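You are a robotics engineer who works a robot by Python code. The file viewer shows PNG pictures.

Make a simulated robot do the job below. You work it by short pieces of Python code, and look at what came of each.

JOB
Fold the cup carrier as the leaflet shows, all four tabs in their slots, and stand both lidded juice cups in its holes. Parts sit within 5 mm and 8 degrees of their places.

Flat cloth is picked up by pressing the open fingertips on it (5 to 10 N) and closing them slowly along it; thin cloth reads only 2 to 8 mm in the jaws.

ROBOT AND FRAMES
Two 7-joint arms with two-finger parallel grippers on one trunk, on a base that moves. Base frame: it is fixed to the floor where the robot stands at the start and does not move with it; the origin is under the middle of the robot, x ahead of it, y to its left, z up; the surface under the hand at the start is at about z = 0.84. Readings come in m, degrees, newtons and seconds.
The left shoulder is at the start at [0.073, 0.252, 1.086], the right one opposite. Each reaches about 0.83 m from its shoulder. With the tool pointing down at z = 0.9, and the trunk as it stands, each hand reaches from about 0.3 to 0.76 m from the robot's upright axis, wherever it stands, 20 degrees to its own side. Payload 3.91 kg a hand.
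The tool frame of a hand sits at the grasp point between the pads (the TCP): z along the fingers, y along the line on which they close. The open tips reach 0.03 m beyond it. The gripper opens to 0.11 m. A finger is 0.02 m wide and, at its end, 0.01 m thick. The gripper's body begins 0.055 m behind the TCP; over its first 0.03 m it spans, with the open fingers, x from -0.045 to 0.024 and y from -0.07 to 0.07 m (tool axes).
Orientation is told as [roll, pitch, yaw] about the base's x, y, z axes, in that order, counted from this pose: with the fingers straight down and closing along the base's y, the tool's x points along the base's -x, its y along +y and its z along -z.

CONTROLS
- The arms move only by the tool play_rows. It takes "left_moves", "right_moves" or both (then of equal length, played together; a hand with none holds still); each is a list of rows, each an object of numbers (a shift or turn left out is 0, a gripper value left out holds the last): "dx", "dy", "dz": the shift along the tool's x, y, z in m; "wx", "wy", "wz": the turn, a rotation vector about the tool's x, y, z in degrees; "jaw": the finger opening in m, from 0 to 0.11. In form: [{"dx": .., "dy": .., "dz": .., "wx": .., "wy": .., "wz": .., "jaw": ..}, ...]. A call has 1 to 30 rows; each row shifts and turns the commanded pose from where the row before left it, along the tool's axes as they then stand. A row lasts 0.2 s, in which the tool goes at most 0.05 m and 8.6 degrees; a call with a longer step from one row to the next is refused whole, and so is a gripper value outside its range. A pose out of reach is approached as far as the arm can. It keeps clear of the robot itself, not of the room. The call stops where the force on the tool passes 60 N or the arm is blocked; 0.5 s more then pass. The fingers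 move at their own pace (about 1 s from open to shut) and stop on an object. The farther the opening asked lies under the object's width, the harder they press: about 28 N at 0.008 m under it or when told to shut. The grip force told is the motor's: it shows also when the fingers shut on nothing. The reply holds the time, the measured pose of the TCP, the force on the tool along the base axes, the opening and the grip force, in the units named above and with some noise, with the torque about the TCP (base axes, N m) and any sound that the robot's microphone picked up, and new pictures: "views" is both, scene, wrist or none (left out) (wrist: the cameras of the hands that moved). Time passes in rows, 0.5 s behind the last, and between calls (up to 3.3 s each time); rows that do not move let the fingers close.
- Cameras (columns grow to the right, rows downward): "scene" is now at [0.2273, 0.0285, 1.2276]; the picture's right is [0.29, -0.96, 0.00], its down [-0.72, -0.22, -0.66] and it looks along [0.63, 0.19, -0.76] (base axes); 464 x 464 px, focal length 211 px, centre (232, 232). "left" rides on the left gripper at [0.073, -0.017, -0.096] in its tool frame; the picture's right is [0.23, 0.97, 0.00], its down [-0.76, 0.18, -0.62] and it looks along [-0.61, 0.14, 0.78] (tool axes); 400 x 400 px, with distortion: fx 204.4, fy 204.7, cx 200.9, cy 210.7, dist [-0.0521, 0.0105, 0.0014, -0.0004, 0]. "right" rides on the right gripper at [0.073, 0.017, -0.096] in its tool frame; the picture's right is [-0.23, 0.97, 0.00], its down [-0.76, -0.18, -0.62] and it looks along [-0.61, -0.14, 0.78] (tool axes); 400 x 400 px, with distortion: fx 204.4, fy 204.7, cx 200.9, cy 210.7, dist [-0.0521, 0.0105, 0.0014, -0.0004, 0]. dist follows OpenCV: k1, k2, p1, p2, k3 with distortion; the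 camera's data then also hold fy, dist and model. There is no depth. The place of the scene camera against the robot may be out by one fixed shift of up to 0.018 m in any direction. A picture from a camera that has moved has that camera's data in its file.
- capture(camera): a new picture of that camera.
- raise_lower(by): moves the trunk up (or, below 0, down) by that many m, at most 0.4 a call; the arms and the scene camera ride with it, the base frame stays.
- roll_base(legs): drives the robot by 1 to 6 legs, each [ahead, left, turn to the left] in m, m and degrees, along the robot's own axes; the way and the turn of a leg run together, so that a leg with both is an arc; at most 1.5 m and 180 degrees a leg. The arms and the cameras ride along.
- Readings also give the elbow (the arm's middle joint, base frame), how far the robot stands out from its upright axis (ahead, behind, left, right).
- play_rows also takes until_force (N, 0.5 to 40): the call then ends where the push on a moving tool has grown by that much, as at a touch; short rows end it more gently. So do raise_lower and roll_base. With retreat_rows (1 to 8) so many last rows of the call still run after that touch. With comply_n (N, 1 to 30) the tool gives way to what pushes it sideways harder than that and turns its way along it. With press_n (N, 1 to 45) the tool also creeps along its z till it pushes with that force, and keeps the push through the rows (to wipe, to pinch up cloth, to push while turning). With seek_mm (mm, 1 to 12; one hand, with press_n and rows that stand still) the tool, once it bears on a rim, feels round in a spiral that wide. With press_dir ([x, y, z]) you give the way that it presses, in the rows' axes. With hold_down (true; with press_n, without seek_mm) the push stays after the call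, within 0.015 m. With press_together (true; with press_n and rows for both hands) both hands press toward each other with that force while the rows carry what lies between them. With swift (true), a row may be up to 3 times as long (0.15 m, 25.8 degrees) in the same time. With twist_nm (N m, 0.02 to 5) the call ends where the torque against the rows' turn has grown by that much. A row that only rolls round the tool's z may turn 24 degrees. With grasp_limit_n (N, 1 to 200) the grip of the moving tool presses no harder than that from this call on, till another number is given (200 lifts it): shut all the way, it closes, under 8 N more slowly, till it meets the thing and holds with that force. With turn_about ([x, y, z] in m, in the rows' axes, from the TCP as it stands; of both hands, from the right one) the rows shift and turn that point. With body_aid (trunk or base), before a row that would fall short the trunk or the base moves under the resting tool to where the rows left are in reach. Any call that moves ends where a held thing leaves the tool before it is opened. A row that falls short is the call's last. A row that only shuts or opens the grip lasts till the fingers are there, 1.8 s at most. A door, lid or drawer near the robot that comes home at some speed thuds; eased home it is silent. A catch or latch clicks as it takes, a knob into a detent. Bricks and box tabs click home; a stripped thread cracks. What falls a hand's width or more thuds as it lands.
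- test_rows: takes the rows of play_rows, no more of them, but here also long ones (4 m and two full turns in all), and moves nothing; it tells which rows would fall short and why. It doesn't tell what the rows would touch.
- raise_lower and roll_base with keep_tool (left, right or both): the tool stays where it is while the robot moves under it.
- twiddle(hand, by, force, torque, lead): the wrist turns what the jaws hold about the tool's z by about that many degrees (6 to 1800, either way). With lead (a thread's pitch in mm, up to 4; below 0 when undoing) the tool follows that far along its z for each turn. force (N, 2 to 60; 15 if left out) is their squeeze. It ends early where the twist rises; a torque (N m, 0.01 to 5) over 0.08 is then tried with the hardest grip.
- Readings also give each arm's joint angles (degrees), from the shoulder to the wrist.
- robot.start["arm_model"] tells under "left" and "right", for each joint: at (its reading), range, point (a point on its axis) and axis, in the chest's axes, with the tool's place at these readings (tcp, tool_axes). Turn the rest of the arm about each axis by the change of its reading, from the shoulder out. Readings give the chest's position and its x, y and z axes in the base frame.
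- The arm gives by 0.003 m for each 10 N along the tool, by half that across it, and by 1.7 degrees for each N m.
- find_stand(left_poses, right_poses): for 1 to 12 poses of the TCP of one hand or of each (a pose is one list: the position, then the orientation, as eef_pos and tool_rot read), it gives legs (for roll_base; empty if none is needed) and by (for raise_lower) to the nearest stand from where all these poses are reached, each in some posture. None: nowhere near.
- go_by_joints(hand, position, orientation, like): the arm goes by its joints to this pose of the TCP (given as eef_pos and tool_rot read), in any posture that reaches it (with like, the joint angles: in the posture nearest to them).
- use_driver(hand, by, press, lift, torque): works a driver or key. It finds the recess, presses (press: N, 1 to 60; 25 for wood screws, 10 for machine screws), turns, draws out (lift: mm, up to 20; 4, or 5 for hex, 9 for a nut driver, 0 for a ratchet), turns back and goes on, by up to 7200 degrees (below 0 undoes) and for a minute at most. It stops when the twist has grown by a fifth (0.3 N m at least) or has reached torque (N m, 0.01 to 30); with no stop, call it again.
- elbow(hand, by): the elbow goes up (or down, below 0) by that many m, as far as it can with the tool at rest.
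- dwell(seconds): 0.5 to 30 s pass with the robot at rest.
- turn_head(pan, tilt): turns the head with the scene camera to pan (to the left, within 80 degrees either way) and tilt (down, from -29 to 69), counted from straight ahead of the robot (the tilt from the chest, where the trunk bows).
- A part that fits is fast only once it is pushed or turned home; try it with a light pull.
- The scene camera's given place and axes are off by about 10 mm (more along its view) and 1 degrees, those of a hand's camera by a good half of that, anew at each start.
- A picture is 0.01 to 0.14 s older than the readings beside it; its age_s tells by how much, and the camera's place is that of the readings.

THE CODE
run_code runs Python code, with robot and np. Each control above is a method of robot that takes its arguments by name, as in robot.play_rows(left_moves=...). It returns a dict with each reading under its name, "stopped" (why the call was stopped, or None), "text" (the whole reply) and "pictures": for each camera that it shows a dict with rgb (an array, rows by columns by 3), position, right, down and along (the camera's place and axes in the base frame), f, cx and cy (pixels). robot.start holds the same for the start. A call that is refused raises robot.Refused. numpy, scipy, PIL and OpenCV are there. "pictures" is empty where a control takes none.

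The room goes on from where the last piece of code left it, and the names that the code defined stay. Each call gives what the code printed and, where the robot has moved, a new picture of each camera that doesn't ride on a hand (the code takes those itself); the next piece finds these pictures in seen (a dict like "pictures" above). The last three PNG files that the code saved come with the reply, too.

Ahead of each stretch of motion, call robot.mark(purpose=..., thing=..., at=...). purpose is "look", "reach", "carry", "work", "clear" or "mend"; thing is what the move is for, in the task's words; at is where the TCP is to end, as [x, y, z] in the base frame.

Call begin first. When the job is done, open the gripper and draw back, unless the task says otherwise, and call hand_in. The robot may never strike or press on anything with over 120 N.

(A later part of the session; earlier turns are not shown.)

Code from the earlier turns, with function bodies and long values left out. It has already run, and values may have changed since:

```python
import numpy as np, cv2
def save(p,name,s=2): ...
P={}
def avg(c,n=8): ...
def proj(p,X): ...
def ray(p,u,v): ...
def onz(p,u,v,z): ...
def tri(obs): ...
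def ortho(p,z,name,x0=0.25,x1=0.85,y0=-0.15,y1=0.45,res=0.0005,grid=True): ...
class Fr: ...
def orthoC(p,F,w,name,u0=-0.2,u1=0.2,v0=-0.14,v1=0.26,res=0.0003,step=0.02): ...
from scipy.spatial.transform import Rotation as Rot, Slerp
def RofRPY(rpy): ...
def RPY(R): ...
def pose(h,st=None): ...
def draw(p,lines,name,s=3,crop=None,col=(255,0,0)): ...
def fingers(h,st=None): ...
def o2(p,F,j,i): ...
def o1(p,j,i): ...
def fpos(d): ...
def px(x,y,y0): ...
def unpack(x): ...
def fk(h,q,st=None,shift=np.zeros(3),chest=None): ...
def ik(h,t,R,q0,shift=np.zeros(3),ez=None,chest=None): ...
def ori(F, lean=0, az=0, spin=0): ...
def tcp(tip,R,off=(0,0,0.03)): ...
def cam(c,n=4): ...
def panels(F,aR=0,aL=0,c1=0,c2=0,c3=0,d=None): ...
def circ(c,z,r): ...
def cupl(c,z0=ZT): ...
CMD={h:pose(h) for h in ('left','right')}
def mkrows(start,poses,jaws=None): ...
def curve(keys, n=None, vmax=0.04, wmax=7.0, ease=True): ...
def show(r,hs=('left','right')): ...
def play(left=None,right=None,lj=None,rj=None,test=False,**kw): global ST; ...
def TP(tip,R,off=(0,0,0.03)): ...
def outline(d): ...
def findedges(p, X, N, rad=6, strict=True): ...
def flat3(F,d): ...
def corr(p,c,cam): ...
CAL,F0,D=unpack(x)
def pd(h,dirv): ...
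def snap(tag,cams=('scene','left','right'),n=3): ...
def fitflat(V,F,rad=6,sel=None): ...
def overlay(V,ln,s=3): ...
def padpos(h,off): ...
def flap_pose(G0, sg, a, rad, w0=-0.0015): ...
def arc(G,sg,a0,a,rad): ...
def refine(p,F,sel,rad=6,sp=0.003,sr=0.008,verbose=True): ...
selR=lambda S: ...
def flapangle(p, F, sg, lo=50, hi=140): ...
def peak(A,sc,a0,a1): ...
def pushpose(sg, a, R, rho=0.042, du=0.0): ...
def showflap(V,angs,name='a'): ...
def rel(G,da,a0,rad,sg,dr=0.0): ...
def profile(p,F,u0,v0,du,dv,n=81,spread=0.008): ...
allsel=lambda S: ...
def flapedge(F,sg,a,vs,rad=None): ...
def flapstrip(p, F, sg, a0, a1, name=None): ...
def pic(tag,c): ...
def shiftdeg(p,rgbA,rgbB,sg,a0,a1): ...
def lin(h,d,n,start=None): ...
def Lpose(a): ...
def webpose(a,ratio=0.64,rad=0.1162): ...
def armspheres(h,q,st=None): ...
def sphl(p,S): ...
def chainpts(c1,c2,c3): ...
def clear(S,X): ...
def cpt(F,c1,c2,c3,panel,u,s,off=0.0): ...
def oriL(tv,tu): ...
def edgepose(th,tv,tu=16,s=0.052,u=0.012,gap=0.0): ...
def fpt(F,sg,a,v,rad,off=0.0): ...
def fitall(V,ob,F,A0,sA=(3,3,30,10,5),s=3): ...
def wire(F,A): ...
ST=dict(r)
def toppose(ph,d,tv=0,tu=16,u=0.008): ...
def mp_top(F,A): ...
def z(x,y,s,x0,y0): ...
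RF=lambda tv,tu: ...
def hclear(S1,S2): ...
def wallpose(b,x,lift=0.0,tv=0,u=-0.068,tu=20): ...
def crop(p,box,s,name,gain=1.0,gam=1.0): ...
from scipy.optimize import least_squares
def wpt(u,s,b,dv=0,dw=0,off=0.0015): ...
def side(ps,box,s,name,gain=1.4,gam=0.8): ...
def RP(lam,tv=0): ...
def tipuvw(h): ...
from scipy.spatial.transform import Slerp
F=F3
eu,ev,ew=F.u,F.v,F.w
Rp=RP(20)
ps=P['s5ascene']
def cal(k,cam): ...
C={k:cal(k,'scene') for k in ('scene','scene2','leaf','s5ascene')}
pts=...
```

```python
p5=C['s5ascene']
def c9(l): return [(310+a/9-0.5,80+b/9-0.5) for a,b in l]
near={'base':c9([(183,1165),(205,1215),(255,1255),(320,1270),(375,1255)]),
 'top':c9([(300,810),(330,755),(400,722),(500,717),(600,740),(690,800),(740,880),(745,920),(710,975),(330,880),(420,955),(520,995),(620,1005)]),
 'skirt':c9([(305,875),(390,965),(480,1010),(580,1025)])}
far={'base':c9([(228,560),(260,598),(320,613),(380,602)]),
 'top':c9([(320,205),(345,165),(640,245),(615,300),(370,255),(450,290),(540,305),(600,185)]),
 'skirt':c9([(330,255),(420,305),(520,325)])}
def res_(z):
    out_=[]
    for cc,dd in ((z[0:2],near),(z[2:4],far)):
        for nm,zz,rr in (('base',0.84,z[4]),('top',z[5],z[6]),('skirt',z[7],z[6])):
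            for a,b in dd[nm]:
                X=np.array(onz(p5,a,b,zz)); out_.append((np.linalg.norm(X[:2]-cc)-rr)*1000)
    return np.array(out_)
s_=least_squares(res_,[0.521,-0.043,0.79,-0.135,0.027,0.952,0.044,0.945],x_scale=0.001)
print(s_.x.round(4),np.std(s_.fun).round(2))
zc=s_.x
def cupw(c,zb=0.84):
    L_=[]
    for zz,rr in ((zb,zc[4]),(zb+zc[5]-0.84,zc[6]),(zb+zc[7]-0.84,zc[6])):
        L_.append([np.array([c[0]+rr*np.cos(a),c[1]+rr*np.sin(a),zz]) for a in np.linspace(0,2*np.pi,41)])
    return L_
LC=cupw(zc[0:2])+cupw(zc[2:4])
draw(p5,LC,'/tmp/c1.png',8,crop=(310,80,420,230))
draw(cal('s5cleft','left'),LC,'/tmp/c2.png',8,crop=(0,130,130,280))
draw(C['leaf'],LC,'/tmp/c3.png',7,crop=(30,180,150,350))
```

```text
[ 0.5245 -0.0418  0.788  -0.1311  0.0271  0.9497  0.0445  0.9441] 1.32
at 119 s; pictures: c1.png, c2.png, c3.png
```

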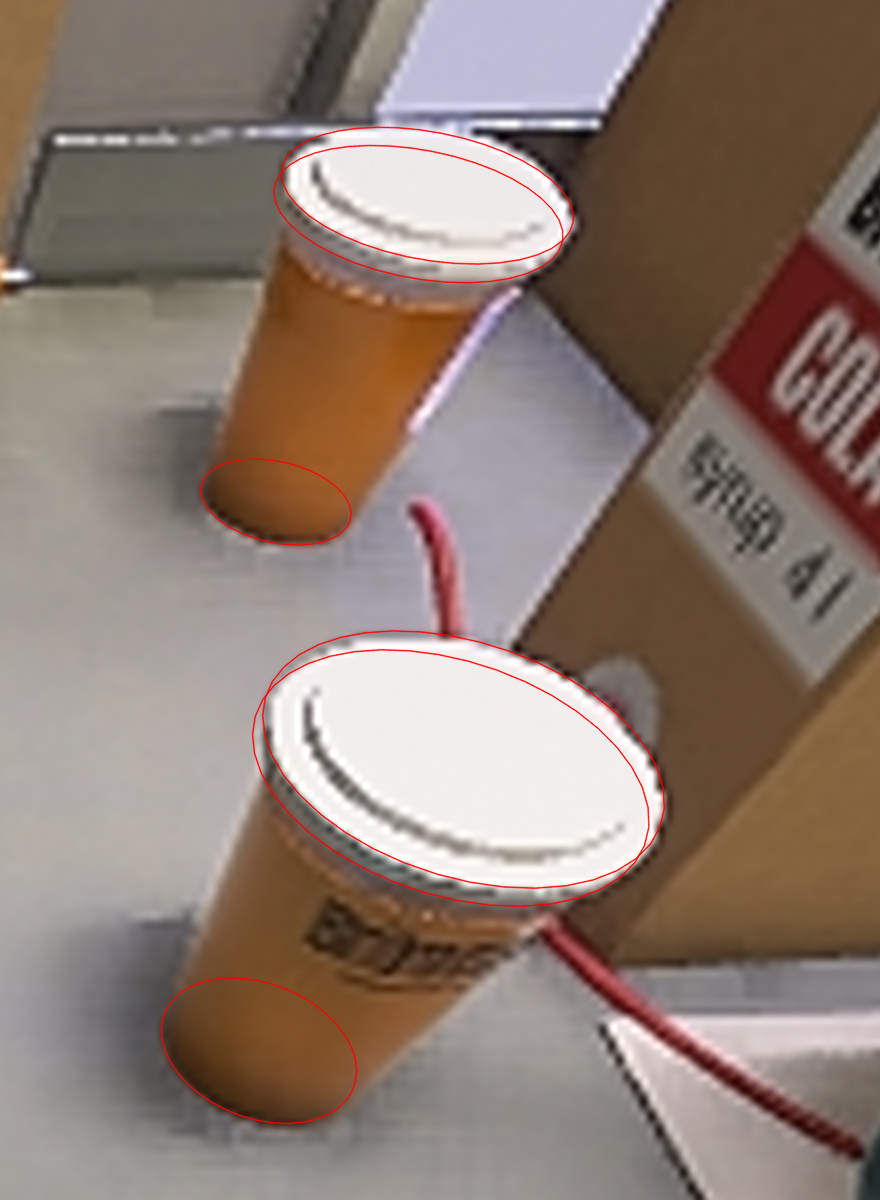

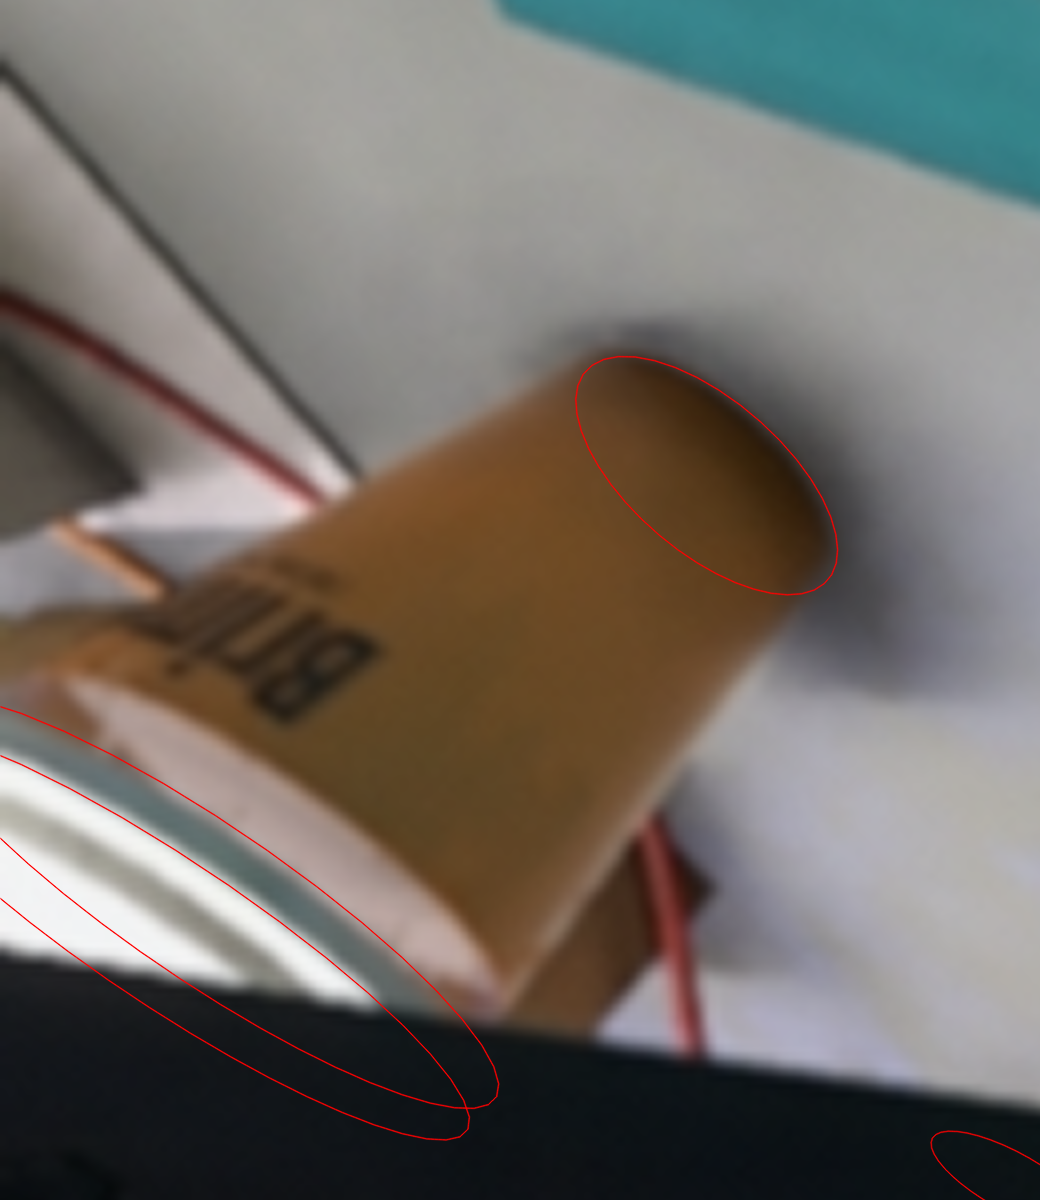

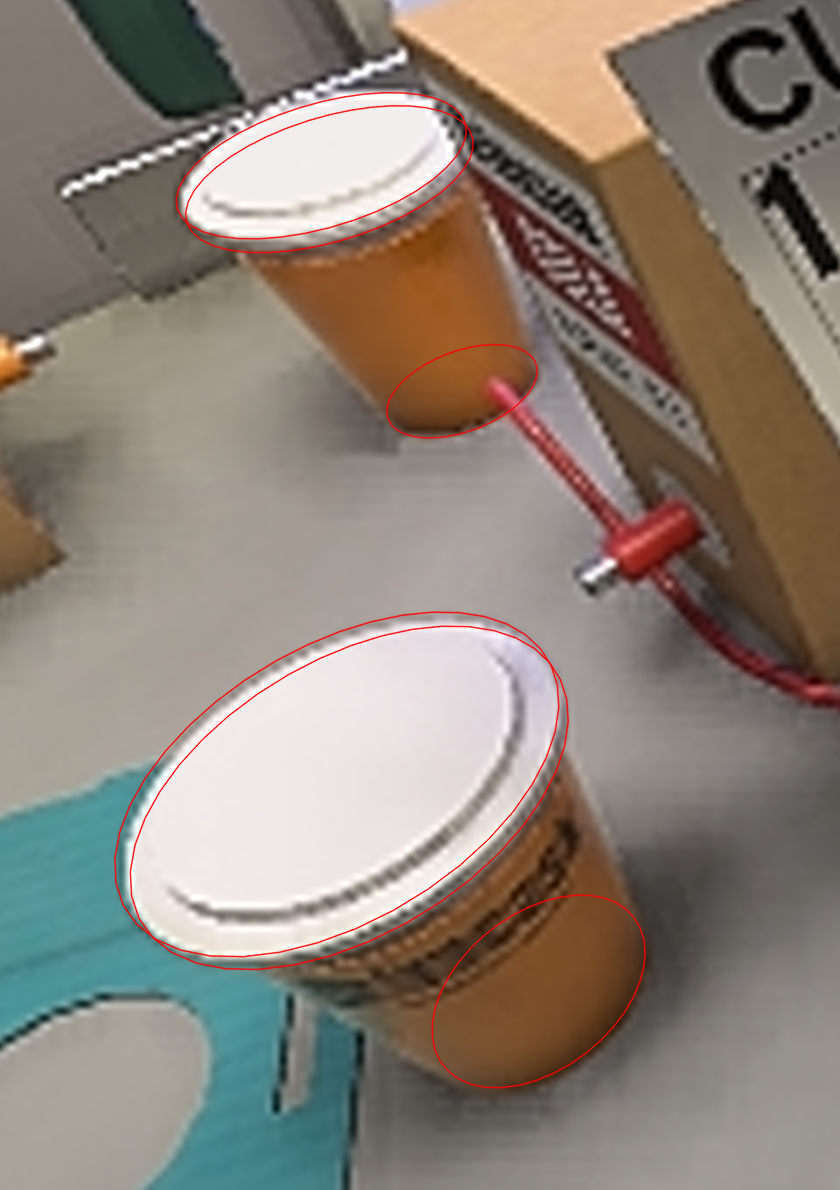

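```python
cN=np.array([0.5245,-0.0418]); cF=np.array([0.788,-0.131])
def RS(a,p):
    a=np.radians(a);p=np.radians(p)
    z=np.array([np.cos(p)*np.cos(a),np.cos(p)*np.sin(a),-np.sin(p)]); xx=np.array([-np.sin(p)*np.cos(a),-np.sin(p)*np.sin(a),-np.cos(p)])
    return np.column_stack([xx,np.cross(z,xx),z])
HG=0.081;PIT=22
def sidep(c,zb,a,back=0,up=0,p=PIT):
    Rr=RS(a,p); f_=np.array([np.cos(np.radians(a)),np.sin(np.radians(a)),0])
    return (np.array([c[0],c[1],zb+HG+up])-Rr[:,2]*0.015-f_*back,Rr)
def boxpts(lo,hi,st=0.01):
    g=[np.linspace(a,b,max(2,int((b-a)/st)+1)) for a,b in zip(lo,hi)]
    X=np.array(np.meshgrid(*g)).reshape(3,-1).T
    m=np.zeros(len(X),bool)
    for i in range(3): m|=np.isclose(X[:,i],lo[i])|np.isclose(X[:,i],hi[i])
    return X[m]
leafX=np.array([[0.339+0.161*s,yy,0.84+0.26*s] for s in np.linspace(0,1,31) for yy in np.arange(-0.146,-0.5,-0.01)])
colaX=np.vstack([boxpts((0.55,-0.35,0.84),(0.657,-0.146,1.05)),[[0.595,yy,0.897] for yy in (-0.11,-0.12,-0.135)],[[xx,-0.128,0.87+(xx-0.6)*0.17] for xx in np.arange(0.56,0.72,0.01)]])
brownX=np.vstack([boxpts((0.797,0.0,0.84),(0.90,0.21,1.05)),[[0.855,yy,0.89] for yy in (-0.033,-0.02,-0.01)]])
tabX=np.array([[xx,yy,0.84] for xx in np.arange(0.275,0.9,0.01) for yy in np.arange(-0.5,0.43,0.01)])
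carX=np.array([F(*p_) for p_ in boxpts((-0.124,-0.112,0),(0.124,0.002,0.06),0.008)])
def cupX(c,zb=0.84): return np.array([[c[0]+rr*np.cos(a),c[1]+rr*np.sin(a),zb+hh] for hh,rr in ((0,0.027),(0.03,0.031),(0.06,0.035),(0.08,0.037),(0.104,0.0435),(0.111,0.0435),(0.113,0.03),(0.113,0.01)) for a in np.linspace(0,2*np.pi,30)])
qR=np.array(ST['right_joint angles'])
S_=armspheres('right',qR); print(type(S_),len(S_)); 
t,R=pose('right')
for s in S_: 
    s=np.hstack(s) if not isinstance(s,np.ndarray) else s
    print(((R.T@(s[:3]-t))*1000).round(0),s[3:],end=' | ')
print(clear(S_,carX))
hL=F(0.0526,-0.0547,0); hR=F(-0.0526,-0.0547,0); print(hL,hR)
```

```text
<class 'list'> 17
[  -0.   -1. -190.] [0.05] | [  32.   -9. -212.] [0.04] | [  76.  -20. -243.] [0.062] | [ 100.  -27. -260.] [0.062] | [ 128.  -34. -280.] [0.055] | [ 168.  -44. -308.] [0.04] | [ 208.  -55. -336.] [0.05] | [ 248.  -65. -364.] [0.06] | [  -0.   -1. -150.] [0.04] | [  -0.   -1. -115.] [0.04] | [-31.  -1. -70.] [0.02] | [-31.  -1. -90.] [0.02] | [ -1.  34. -70.] [0.025] | [ -0. -36. -70.] [0.025] | [ -1.  34. -90.] [0.025] | [ -0. -36. -90.] [0.025] | [  74.   16. -100.] [0.022] | (49, 13)
[0.4509 0.2591 0.8433] [0.4094 0.1624 0.8433]
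at 119 s; pictures: none, as the robot has not moved
```

```python
def evalpath(rows,q0,obs_,step=1,shift=np.zeros(3),verbose=True):
    q=np.array(q0,float); worst={k:(999,None) for k in obs_}
    for i,k in enumerate(rows):
        q,e_,J=ik('right',k[0],k[1],q,shift=shift)
        S_=armspheres('right',q)
        S_=[(np.asarray(s[0])+shift,s[1]) for s in S_]
        cl={n_:clear(S_,X_) for n_,X_ in obs_.items()}
        if verbose and (i%step==0 or i==len(rows)-1): print(i,k[0].round(3),q.round(0),'e',round(float(e_),2),'elb',J[3].round(2),{n_:c_[0] for n_,c_ in cl.items() if c_[0]<70})
    return q
print(armspheres('right',qR)[0])
obsA={'leaf':leafX,'cola':colaX,'tab':tabX,'car':carX,'cupN':cupX(cN)}
k_un=TP(F(-0.0465,-0.1002,0.0385),Rp)
k_l1=(k_un[0]-Rp[:,2]*0.018,Rp); k_l2=(k_un[0]-Rp[:,2]*0.045,Rp)
aN=-8
kpre=sidep(cN,0.84,aN,back=0.065,up=0.015)
print(np.degrees((Rot.from_matrix(Rp).inv()*Rot.from_matrix(kpre[1])).magnitude()))
def path(keys_t,keys_R,n,ease=True):
    from scipy.interpolate import CubicSpline
    T=np.array(keys_t); d_=np.r_[0,np.cumsum(np.linalg.norm(np.diff(T,axis=0),axis=1))]; d_/=d_[-1]
    cs=CubicSpline(d_,T,bc_type='natural') if len(T)>2 else (lambda s:T[0]+(T[1]-T[0])*s)
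    s=np.arange(1,n+1)/n
    if ease:
        vel=np.minimum(1,np.minimum((np.arange(n)+1)/2.0,(n-np.arange(n))/2.5)); s=np.cumsum(vel)/vel.sum()
    sl=Slerp([a for a,b in keys_R],Rot.from_matrix(np.array([b for a,b in keys_R])))
    return [(np.array(cs(a)),sl(min(1,a)).as_matrix()) for a in s]
rowsA=[k_un,k_l1,k_l2]+path([k_l2[0],np.array([0.385,0.075,0.985]),np.array([0.41,-0.005,0.972]),kpre[0]],[(0,Rp),(1,kpre[1])],15)
qA=evalpath(rowsA+[sidep(cN,0.84,aN)],qR,obsA)
```

```text
(array([0.3402, 0.1176, 1.0892]), 0.05)
86.8807382748525
0 [0.366 0.177 0.91 ] [ 135.   18. -105.  120.  -90.   56. -159.] e 0.0 elb [ 0.28 -0.18  1.17] {'car': 48}
1 [0.363 0.171 0.927] [ 137.   19. -103.  121.  -87.   57. -160.] e 0.0 elb [ 0.28 -0.18  1.18] {'car': 64}
2 [0.36  0.162 0.952] [ 139.   21. -101.  122.  -83.   59. -162.] e 0.0 elb [ 0.27 -0.19  1.19] {}
3 [0.362 0.155 0.956] [ 139.   23. -101.  124.  -86.   58. -158.] e 0.0 elb [ 0.26 -0.2   1.19] {}
4 [0.367 0.14  0.964] [ 140.   26. -101.  127.  -91.   57. -152.] e 0.0 elb [ 0.25 -0.22  1.19] {}
5 [0.372 0.125 0.97 ] [ 141.   30. -101.  130.  -97.   56. -145.] e 0.0 elb [ 0.24 -0.23  1.19] {}
6 [0.376 0.11  0.977] [ 141.   33. -102.  133. -102.   57. -138.] e 0.0 elb [ 0.22 -0.25  1.19] {}
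7 [0.381 0.094 0.981] [ 141.   36. -102.  135. -109.   58. -132.] e 0.0 elb [ 0.21 -0.26  1.19] {}
8 [0.385 0.077 0.985] [ 140.   39. -102.  138. -115.   59. -125.] e 0.0 elb [ 0.2  -0.27  1.18] {}
9 [0.388 0.06  0.986] [ 139.   42. -102.  140. -122.   61. -120.] e 0.0 elb [ 0.19 -0.28  1.17] {}
10 [0.392 0.042 0.986] [ 137.   45. -102.  142. -129.   63. -114.] e 0.0 elb [ 0.18 -0.3   1.16] {}
11 [0.396 0.025 0.983] [ 135.   47. -102.  144. -136.   66. -109.] e 0.0 elb [ 0.17 -0.3   1.15] {}
12 [0.402 0.009 0.979] [ 128.   49.  -99.  144. -143.   70. -106.] e 1.41 elb [ 0.16 -0.31  1.12] {}
13 [ 0.409 -0.004  0.972] [ 121.   50.  -95.  144. -150.   74. -103.] e 1.24 elb [ 0.16 -0.31  1.09] {}
14 [ 0.419 -0.015  0.964] [ 118.   50.  -96.  143. -158.   77.  -98.] e 0.0 elb [ 0.16 -0.31  1.08] {}
15 [ 0.431 -0.023  0.954] [ 140.   42. -123.  141. -164.   75.  -73.] e 1.17 elb [ 0.19 -0.29  1.16] {'tab': 69}
16 [ 0.441 -0.028  0.946] [ 157.   22. -145.  139. -164.   74.  -43.] e 5.01 elb [ 0.23 -0.2   1.26] {'tab': 58}
17 [ 0.446 -0.031  0.942] [ 157.   18. -147.  137. -164.   75.  -38.] e 5.1 elb [ 0.23 -0.18  1.26] {'tab': 51}
18 [ 0.511 -0.04   0.927] [ 153.   17. -147.  124. -164.   66.  -41.] e 6.52 elb [ 0.25 -0.18  1.25] {'leaf': 62, 'tab': 37, 'car': 63, 'cupN': 17}
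at 119 s; pictures: none, as the robot has not moved
```

```python
import io,contextlib
def rel_rows(keys,start):
    t0_,R0_=start; out_=[]
    for t1_,R1_ in keys:
        d_=R0_.T@(t1_-t0_); w_=np.degrees(Rot.from_matrix(R0_.T@R1_).as_rotvec())
        out_.append(dict(dx=float(d_[0]),dy=float(d_[1]),dz=float(d_[2]),wx=float(w_[0]),wy=float(w_[1]),wz=float(w_[2])))
        t0_,R0_=t1_,R1_
    return out_
def trows(keys,h='right'):
    return robot.test_rows(**{h+'_moves':rel_rows(keys,CMD[h])})['text']
def sidep(c,zb,a,back=0,up=0,p=22,hg=0.081,tipb=0.015):
    Rr=RS(a,p); f_=np.array([np.cos(np.radians(a)),np.sin(np.radians(a)),0])
    return (np.array([c[0],c[1],zb+hg+up])-Rr[:,2]*(0.03-tipb)-f_*back,Rr)
for p_,aN,aL in ((28,-25,5),(28,-15,15),(33,-25,5),(24,-28,0)):
    keys_=[k_l2,sidep(cN,0.84,aN,0.065,0.03,p_),sidep(cN,0.84,aN,0,0,p_),sidep(cN,0.84,aN,0,0.085,p_),sidep(hL,0.8433,aL,0,0.08,p_),sidep(hL,0.8433,aL,0,0,p_),sidep(hL,0.8433,aL,0.05,0.05,p_)]
    print(p_,aN,aL,trows(keys_)[:600]); print()
```

```text
28 -25 5 every row is in reach

28 -15 15 every row is in reach

33 -25 5 right hand would fall short: row 5, 6 (row 5: the arm would meet the other arm; short by 0.115 m and 12.0 degrees; another posture of the arm reaches the last pose; with body_aid the robot looks for a place from which the rows are in reach)

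24 -28 0 every row is in reach
at 119 s; pictures: scene
```

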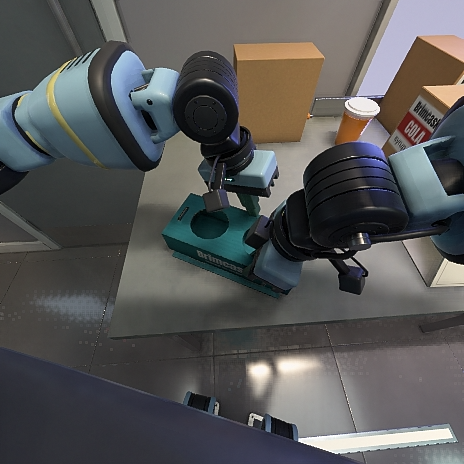

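```python
PIT=26;HG=0.0805;TB=0.014;aN=-22
def sp(c,zb,a,back=0,up=0): return sidep(c,zb,a,back,up,PIT,HG,TB)
kpre=sp(cN,0.84,aN,0.062,0.022)
rowsA=[k_un,k_l1,k_l2]+path([k_l2[0],np.array([0.388,0.095,0.988]),np.array([0.42,0.025,0.978]),kpre[0]],[(0,Rp),(1,kpre[1])],13)
jA=[0.034,0.034,0.034]+list(np.linspace(0.034,0.108,11)[1:])+[0.108]*3
print(len(rowsA),len(jA),max(np.degrees((Rot.from_matrix(a[1]).inv()*Rot.from_matrix(b[1])).magnitude()) for a,b in zip(rowsA,rowsA[1:])))
qA=evalpath(rowsA+[sp(cN,0.84,aN)],qR,obsA)
tl,Rl=pose('left'); CMD['left']=(tl-ew*0.004,Rl)
kpark=(np.array([0.47,0.46,1.0]),RS(-95,60))
rowsL=[(tl-ew*0.003,Rl),(tl+ew*0.008,Rl),(tl+ew*0.03+eu*0.005,Rl)]
rowsL+=path([rowsL[-1][0],np.array([0.48,0.26,0.995]),kpark[0]],[(0,Rl),(1,kpark[1])],13)
jL=[0,0,0]+list(np.linspace(0,0.08,9)[1:])+[0.08]*5
print(play(left=rowsL,right=rowsA,lj=jL,rj=jA,test=True)['text'])
ql=np.array(ST['left_joint angles']); q=qR.copy()
for a,b in list(zip(rowsL,rowsA))[::3]:
    ql,e1,J1=ik('left',a[0],a[1],ql); q,e2,J2=ik('right',b[0],b[1],q)
    print(ql.round(0),J1[3].round(2),hclear(armspheres('left',ql),armspheres('right',q)))
```

```text
16 16 8.287402525488378
0 [0.366 0.177 0.91 ] [ 135.   18. -105.  120.  -90.   56. -159.] e 0.0 elb [ 0.28 -0.18  1.17] {'car': 48}
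1 [0.363 0.171 0.927] [ 137.   19. -103.  121.  -87.   57. -160.] e 0.0 elb [ 0.28 -0.18  1.18] {'car': 64}
2 [0.36  0.162 0.952] [ 139.   21. -101.  122.  -83.   59. -162.] e 0.0 elb [ 0.27 -0.19  1.19] {}
3 [0.363 0.155 0.958] [ 140.   23. -101.  124.  -86.   58. -157.] e 0.0 elb [ 0.26 -0.2   1.19] {}
4 [0.369 0.14  0.968] [ 141.   26. -101.  127.  -92.   58. -147.] e 0.0 elb [ 0.25 -0.21  1.2 ] {}
5 [0.376 0.125 0.977] [ 143.   29. -101.  130.  -99.   58. -138.] e 0.0 elb [ 0.24 -0.23  1.2 ] {}
6 [0.382 0.109 0.984] [ 143.   31. -102.  133. -106.   60. -128.] e 0.0 elb [ 0.23 -0.24  1.2 ] {}
7 [0.389 0.093 0.988] [ 143.   33. -102.  135. -113.   63. -119.] e 0.0 elb [ 0.22 -0.25  1.2 ] {}
8 [0.396 0.076 0.99 ] [ 142.   34. -102.  137. -120.   67. -110.] e 0.0 elb [ 0.22 -0.25  1.19] {}
9 [0.403 0.058 0.988] [ 141.   36. -103.  139. -127.   72. -102.] e 0.0 elb [ 0.21 -0.26  1.19] {}
10 [0.411 0.041 0.985] [ 139.   36. -104.  140. -134.   77.  -95.] e 0.0 elb [ 0.22 -0.26  1.18] {}
11 [0.419 0.026 0.978] [ 136.   36. -106.  140. -140.   82.  -88.] e 0.0 elb [ 0.22 -0.26  1.16] {}
12 [0.429 0.012 0.971] [ 134.   35. -107.  138. -146.   87.  -81.] e 0.0 elb [ 0.23 -0.26  1.15] {}
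13 [0.44  0.    0.961] [ 131.   33. -108.  136. -151.   93.  -75.] e 0.0 elb [ 0.24 -0.25  1.14] {'car': 60}
14 [ 0.449 -0.009  0.954] [ 129.   31. -109.  134. -154.   97.  -70.] e 0.0 elb [ 0.24 -0.24  1.13] {'car': 47}
15 [ 0.454 -0.013  0.95 ] [ 127.   31. -109.  132. -156.   99.  -67.] e 0.0 elb [ 0.25 -0.24  1.12] {'tab': 64, 'car': 41}
16 [ 0.511 -0.036  0.928] [ 126.   31. -111.  121. -159.   88.  -71.] e 0.0 elb [ 0.25 -0.24  1.11] {'tab': 42, 'car': 35, 'cupN': 17}
every row is in reach
every row is in reach
[114.  35. -79. 112.  85. -80.  65.] [0.45 0.55 1.06] 23
[117.  37. -76. 113.  90. -82.  61.] [0.45 0.56 1.08] 56
[117.  49. -71. 119.  96. -83.  38.] [0.42 0.63 1.09] 135
[114.  63. -66. 122. 103. -82.  11.] [0.37 0.69 1.08] 238
[110.  76. -64. 122. 111. -81. -20.] [0.31 0.74 1.09] 334
[108.  85. -64. 120. 117. -81. -44.] [0.27 0.77 1.09] 386
at 119 s; pictures: scene
```

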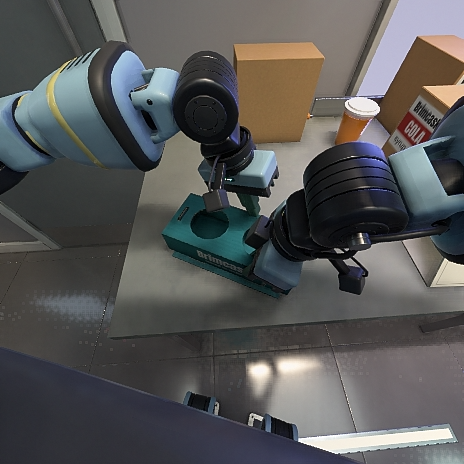

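```python
robot.mark(purpose='clear',thing='cup carrier',at=[float(c) for c in rowsA[2][0]])
r=play(left=rowsL[:3],right=rowsA[:3],lj=jL[:3],rj=jA[:3])
V=snap('s6a',('scene','left','right'),3)
crop(V['right'],(0,0,400,400),3,'/tmp/c1.png',1.5,0.75)
crop(V['scene'],(150,180,310,320),8,'/tmp/c3.png',1.5,0.8)
```

```text
t 119.7 stopped: None
  left tip uvw [-13.7   1.7  88.8] tcp [0.4759 0.1854 0.9605] [-16.1, -9.4, -25.9] F [-1.1, -0.2, -0.5] T [-0.05, 0.02, 0.01] jaw 0.0 21.9 elb [0.45 0.55 1.08] cmd-err [-0.3  0.6 -2.8]
  right tip uvw [-60.4 -97.1  83.6] tcp [0.3631 0.1628 0.9552] [-0.6, -19.7, 66.9] F [0.4, -0.4, 0.2] T [0.01, 0.03, 0.02] jaw 0.0346 0.1 elb [ 0.27 -0.19  1.19] cmd-err [3.3 0.4 2.9]
  >> left joints allow a turn about the tool's z of: [230.0, -100.0]
  >> right joints allow a turn about the tool's z of: [350.0, -10.0]
at 120 s; pictures: scene, c1.png, c3.png
```

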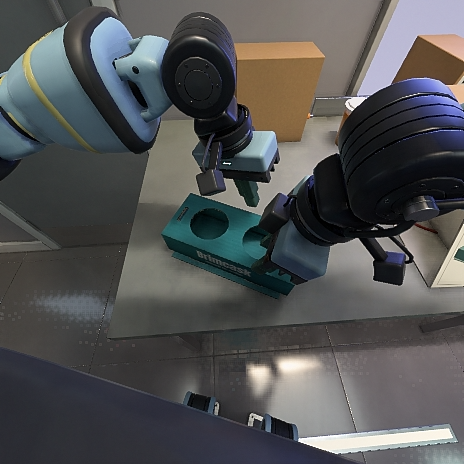

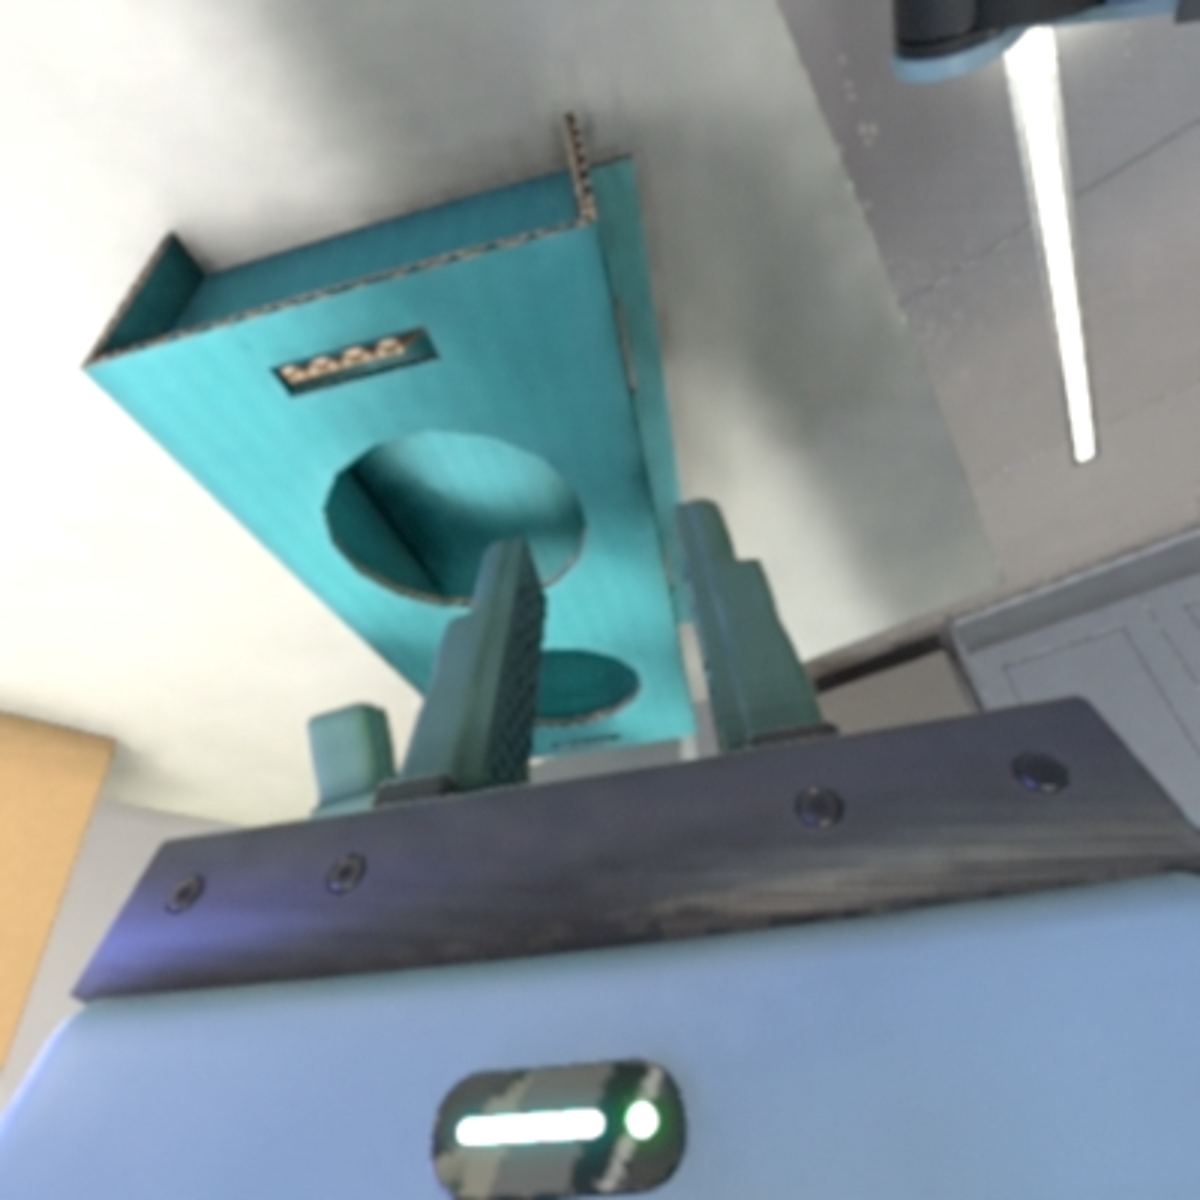

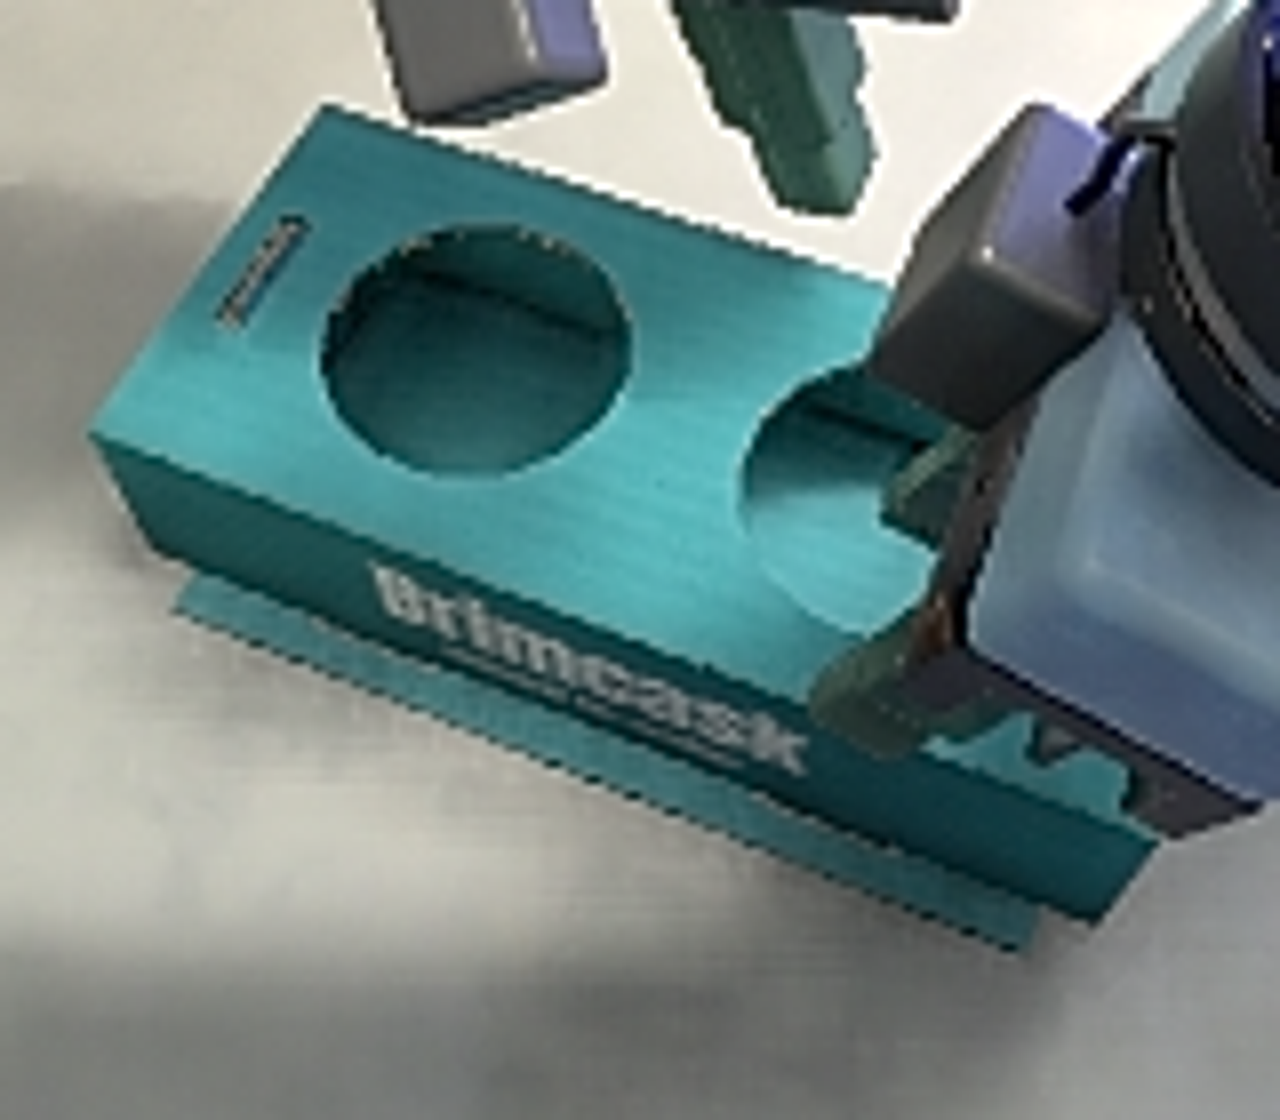

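```python
CMD['right']=pose('right'); CMD['left']=pose('left')
robot.mark(purpose='reach',thing='near juice cup',at=[float(c) for c in sp(cN,0.84,aN)[0]])
r=play(left=rowsL[3:],right=rowsA[3:],lj=jL[3:],rj=jA[3:])
print(ST['right_joint angles'],ST['left_joint angles'])
V=snap('s6b',('scene','left','right'),3)
zc[6]=0.0438
draw(V['right'],cupw(cN)+cupw(cF)+list(fingers('right')),'/tmp/o_r.png',3)
draw(V['left'],wire(F,(90,90,90,90,91))+cupw(cN),'/tmp/o_l.png',3)
draw(V['scene'],wire(F,(90,90,90,90,91)),'/tmp/o_s.png',8,crop=(150,180,310,320))
```

```text
t 122.8 stopped: None
  left tip uvw [ 231.6 -114.3  130.3] tcp [0.4682 0.462  0.9996] [0.0, -30.1, -95.0] F [-0.3, 0.7, -0.4] T [-0.01, 0.02, 0.01] jaw 0.0803 0.0 elb [0.26 0.77 1.09] cmd-err [-1.8  2.  -0.4]
  right tip uvw [-196.9   79.9   91.7] tcp [ 0.4511 -0.0131  0.9482] [0.3, -63.9, -22.6] F [0.4, 0.3, -0.5] T [0.02, -0.04, 0.01] jaw 0.1084 0.1 elb [ 0.25 -0.24  1.13] cmd-err [-2.6  0.1 -1.3]
  >> left joints allow a turn about the tool's z of: [130.0, -210.0]
  >> right joints allow a turn about the tool's z of: [250.0, -140.0]
[129.5, 29.9, -112.0, 132.8, -154.9, 98.7, -64.7] [103.3, 85.4, -58.7, 120.5, 117.1, -81.1, -43.7]
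at 123 s; pictures: scene, o_r.png, o_l.png, o_s.png
```

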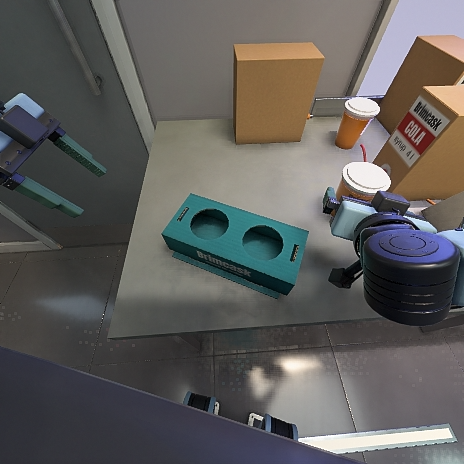

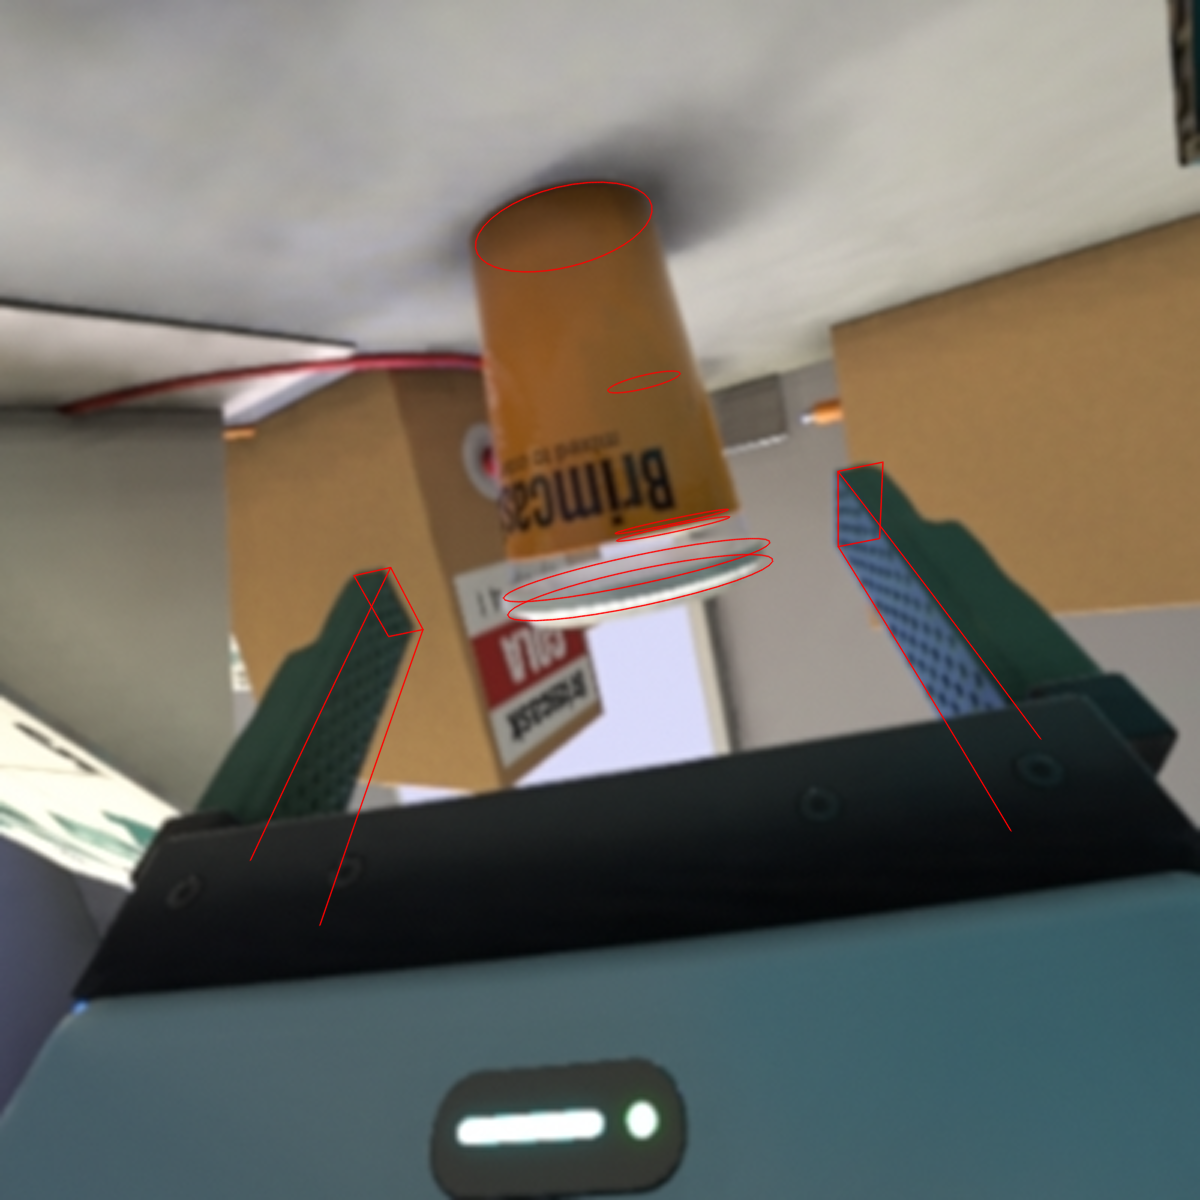

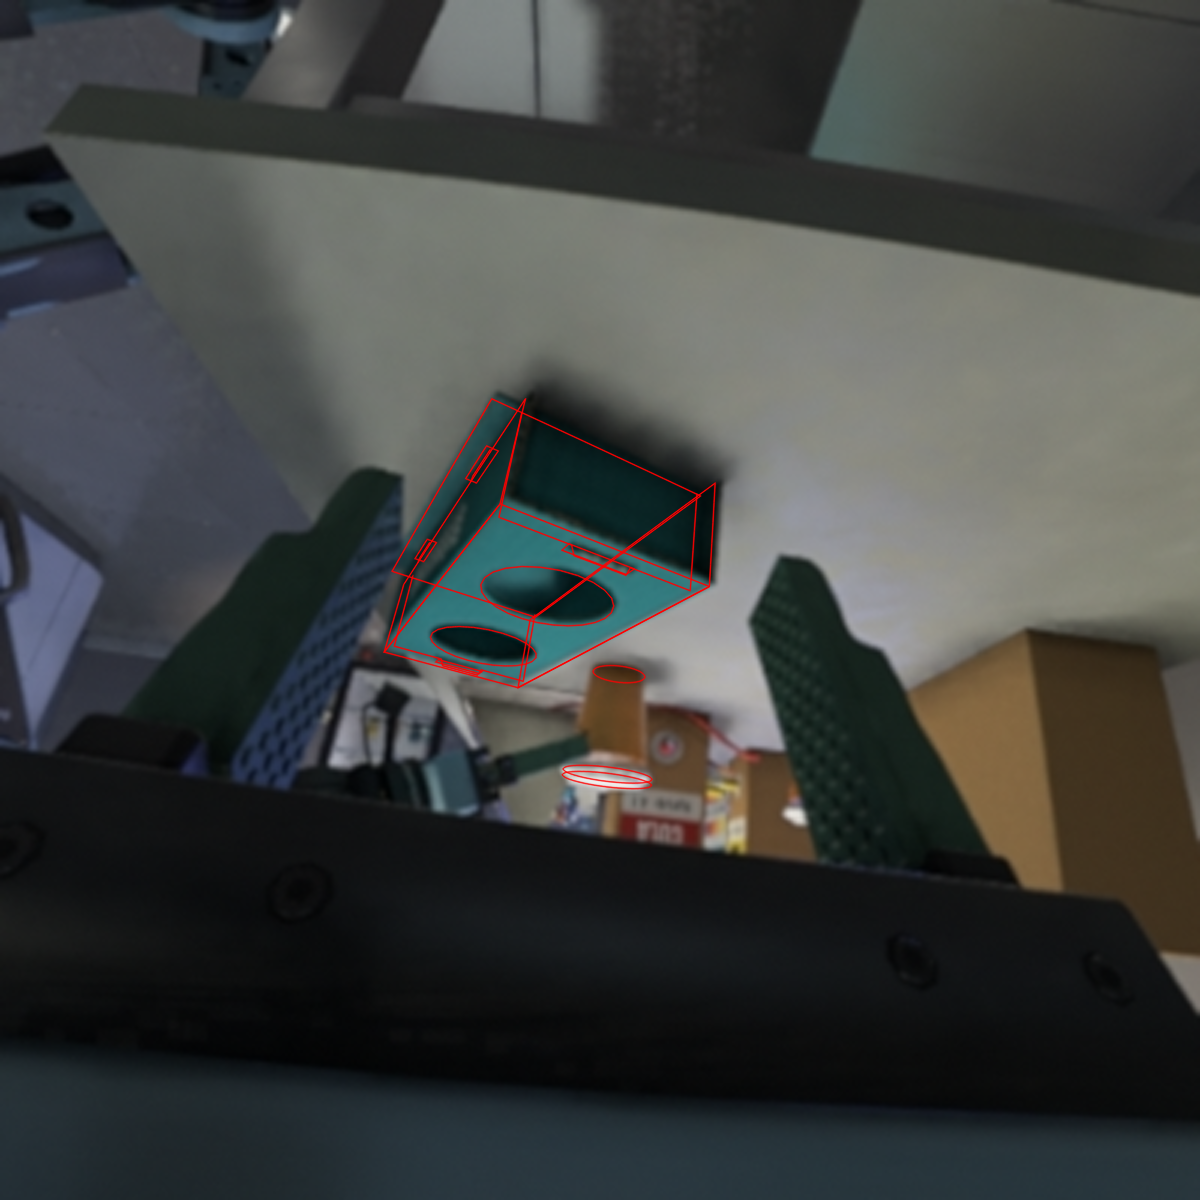

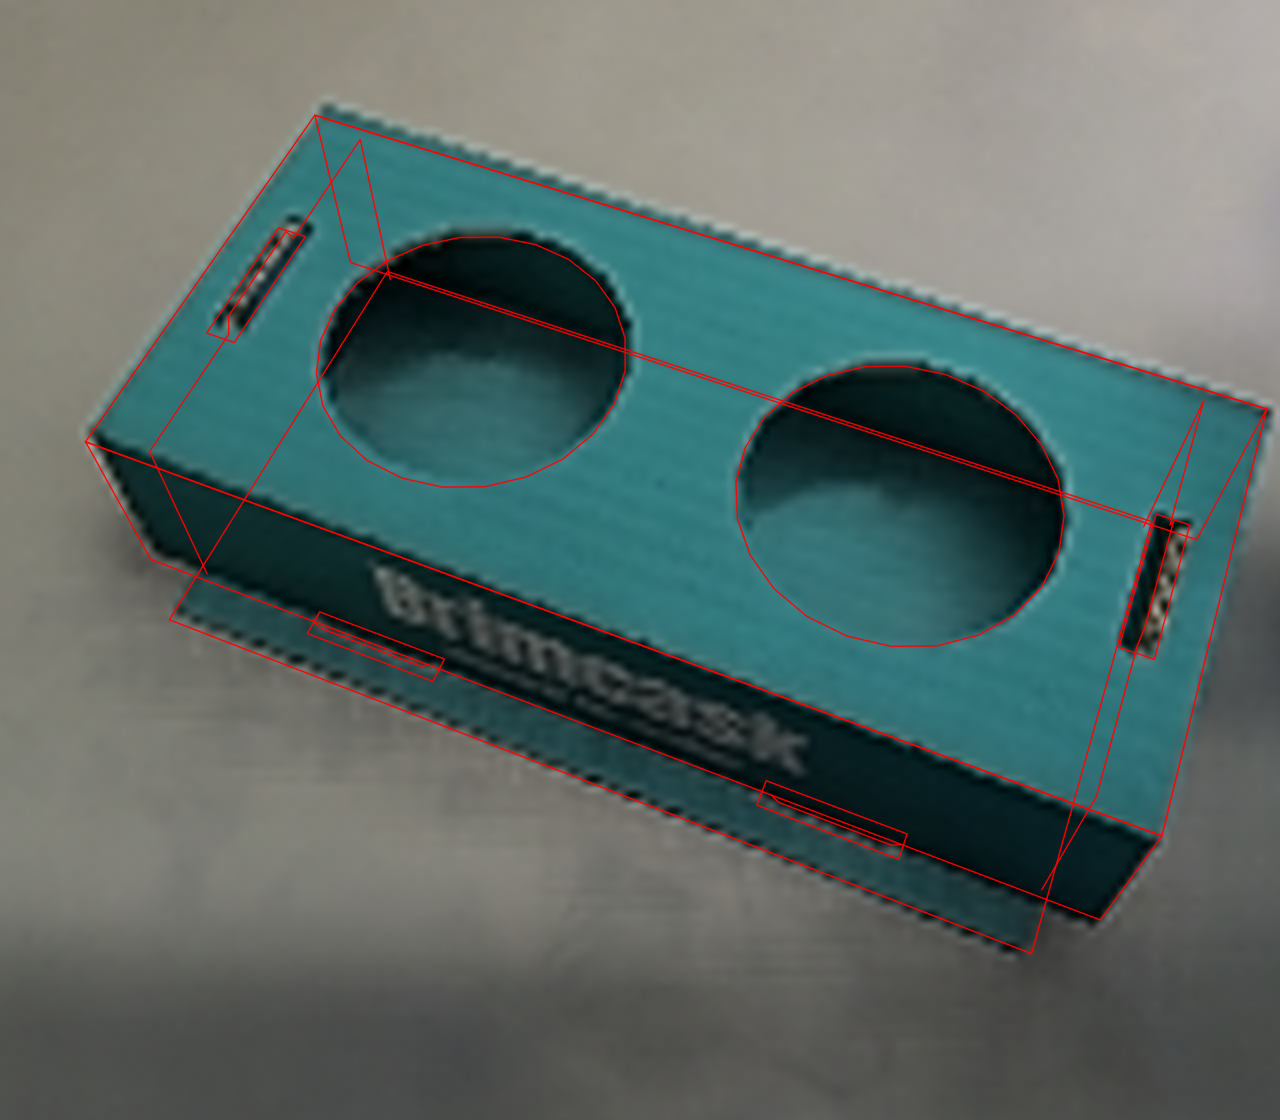

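```python
def s8(a,b): return ((150+a/8)*3,(180+b/8)*3)
ob={'scene':{'oc2L':s8(322,100),'oc2R':s8(1276,408),'oc3L':s8(92,432),'oc3R':s8(1162,840),'flL':s8(175,610),'flR':s8(1025,955),'osL':s8(262,272),'osR':s8(1155,586)},
    'left':{'oc3L':(508,497),'oc2L':(714,584),'flL':(498,393),'osL':(602,554)}}
F4,A4,V4=fitall(V,ob,F,(90,90,90,90,91),sA=(0.5,0.5,0.5,0.5,1))
print(F4(0.0526,-0.0547,0).round(4),F4(-0.0526,-0.0547,0).round(4))
# hole outlines straight from the scene picture
ps=V['scene']
for nm,pp in (('L',[(322,365),(345,285),(420,238),(500,228),(590,265),(633,335),(600,420),(530,468),(450,478),(360,440)]),('R',[(742,490),(770,410),(850,365),(930,365),(1020,410),(1068,500),(1040,590),(930,643),(830,625),(765,565)])):
    X=np.array([onz(ps,150+a/8-0.5,180+b/8-0.5,0.8433+0.0595) for a,b in pp])
    s_=least_squares(lambda z:np.linalg.norm(X[:,:2]-z[:2],axis=1)-z[2],[*X[:,:2].mean(0),0.036]); print(nm,s_.x.round(4))
F=F4; eu,ev,ew=F.u,F.v,F.w
hL=F(0.0526,-0.0547,0); hR=F(-0.0526,-0.0547,0)
for aL in (0,10,20):
    keys_=[sp(cN,0.84,aN),sp(cN,0.84,aN,0,0.085),sp(hL,0.8433,aL,0,0.08),sp(hL,0.8433,aL),sp(hL,0.8433,aL,0.03,0.06)]
    print(aL,trows(keys_)[:400])
    q=evalpath(keys_[2:],ST['right_joint angles'],{'car':carX,'tab':tabX})
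```

```text
shift [-1.8  1.6  0. ] ang -24.2 A [90.  90.  89.9 90.  91. ] rms 0.64
[0.4528 0.2573 0.8433] [0.4097 0.1613 0.8433]
L [0.455  0.2592 0.0368]
R [0.4116 0.162  0.0366]
0 every row is in reach
0 [0.438 0.257 1.011] [ 132.   -7.  -97.  116. -144.   99.  -72.] e 0.0 elb [ 0.32 -0.04  1.16] {}
1 [0.438 0.257 0.931] [ 125.   -9. -107.  114. -152.   97.  -65.] e 0.0 elb [ 0.33 -0.03  1.11] {'car': 33, 'tab': 45}
2 [0.408 0.257 0.991] [ 130.   -9.  -98.  120. -145.  104.  -67.] e 0.0 elb [ 0.33 -0.03  1.14] {}
10 every row is in reach
0 [0.439 0.255 1.011] [ 133.   -1.  -98.  120. -146.   88.  -75.] e 0.0 elb [ 0.32 -0.07  1.16] {}
1 [0.439 0.255 0.931] [ 126.   -4. -108.  119. -157.   88.  -70.] e 0.0 elb [ 0.33 -0.06  1.12] {'car': 33, 'tab': 45}
2 [0.409 0.25  0.991] [ 131.   -2. -100.  126. -149.   94.  -72.] e 0.0 elb [ 0.32 -0.07  1.15] {}
20 every row is in reach
0 [0.439 0.252 1.011] [ 134.    4. -100.  123. -149.   77.  -80.] e 0.0 elb [ 0.31 -0.1   1.17] {}
1 [0.439 0.252 0.931] [ 126.    2. -109.  122. -162.   77.  -75.] e 0.0 elb [ 0.32 -0.09  1.12] {'car': 30, 'tab': 45}
2 [0.411 0.242 0.991] [ 132.    5. -102.  129. -153.   82.  -77.] e 0.0 elb [ 0.31 -0.11  1.16] {}
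at 123 s; pictures: scene
```

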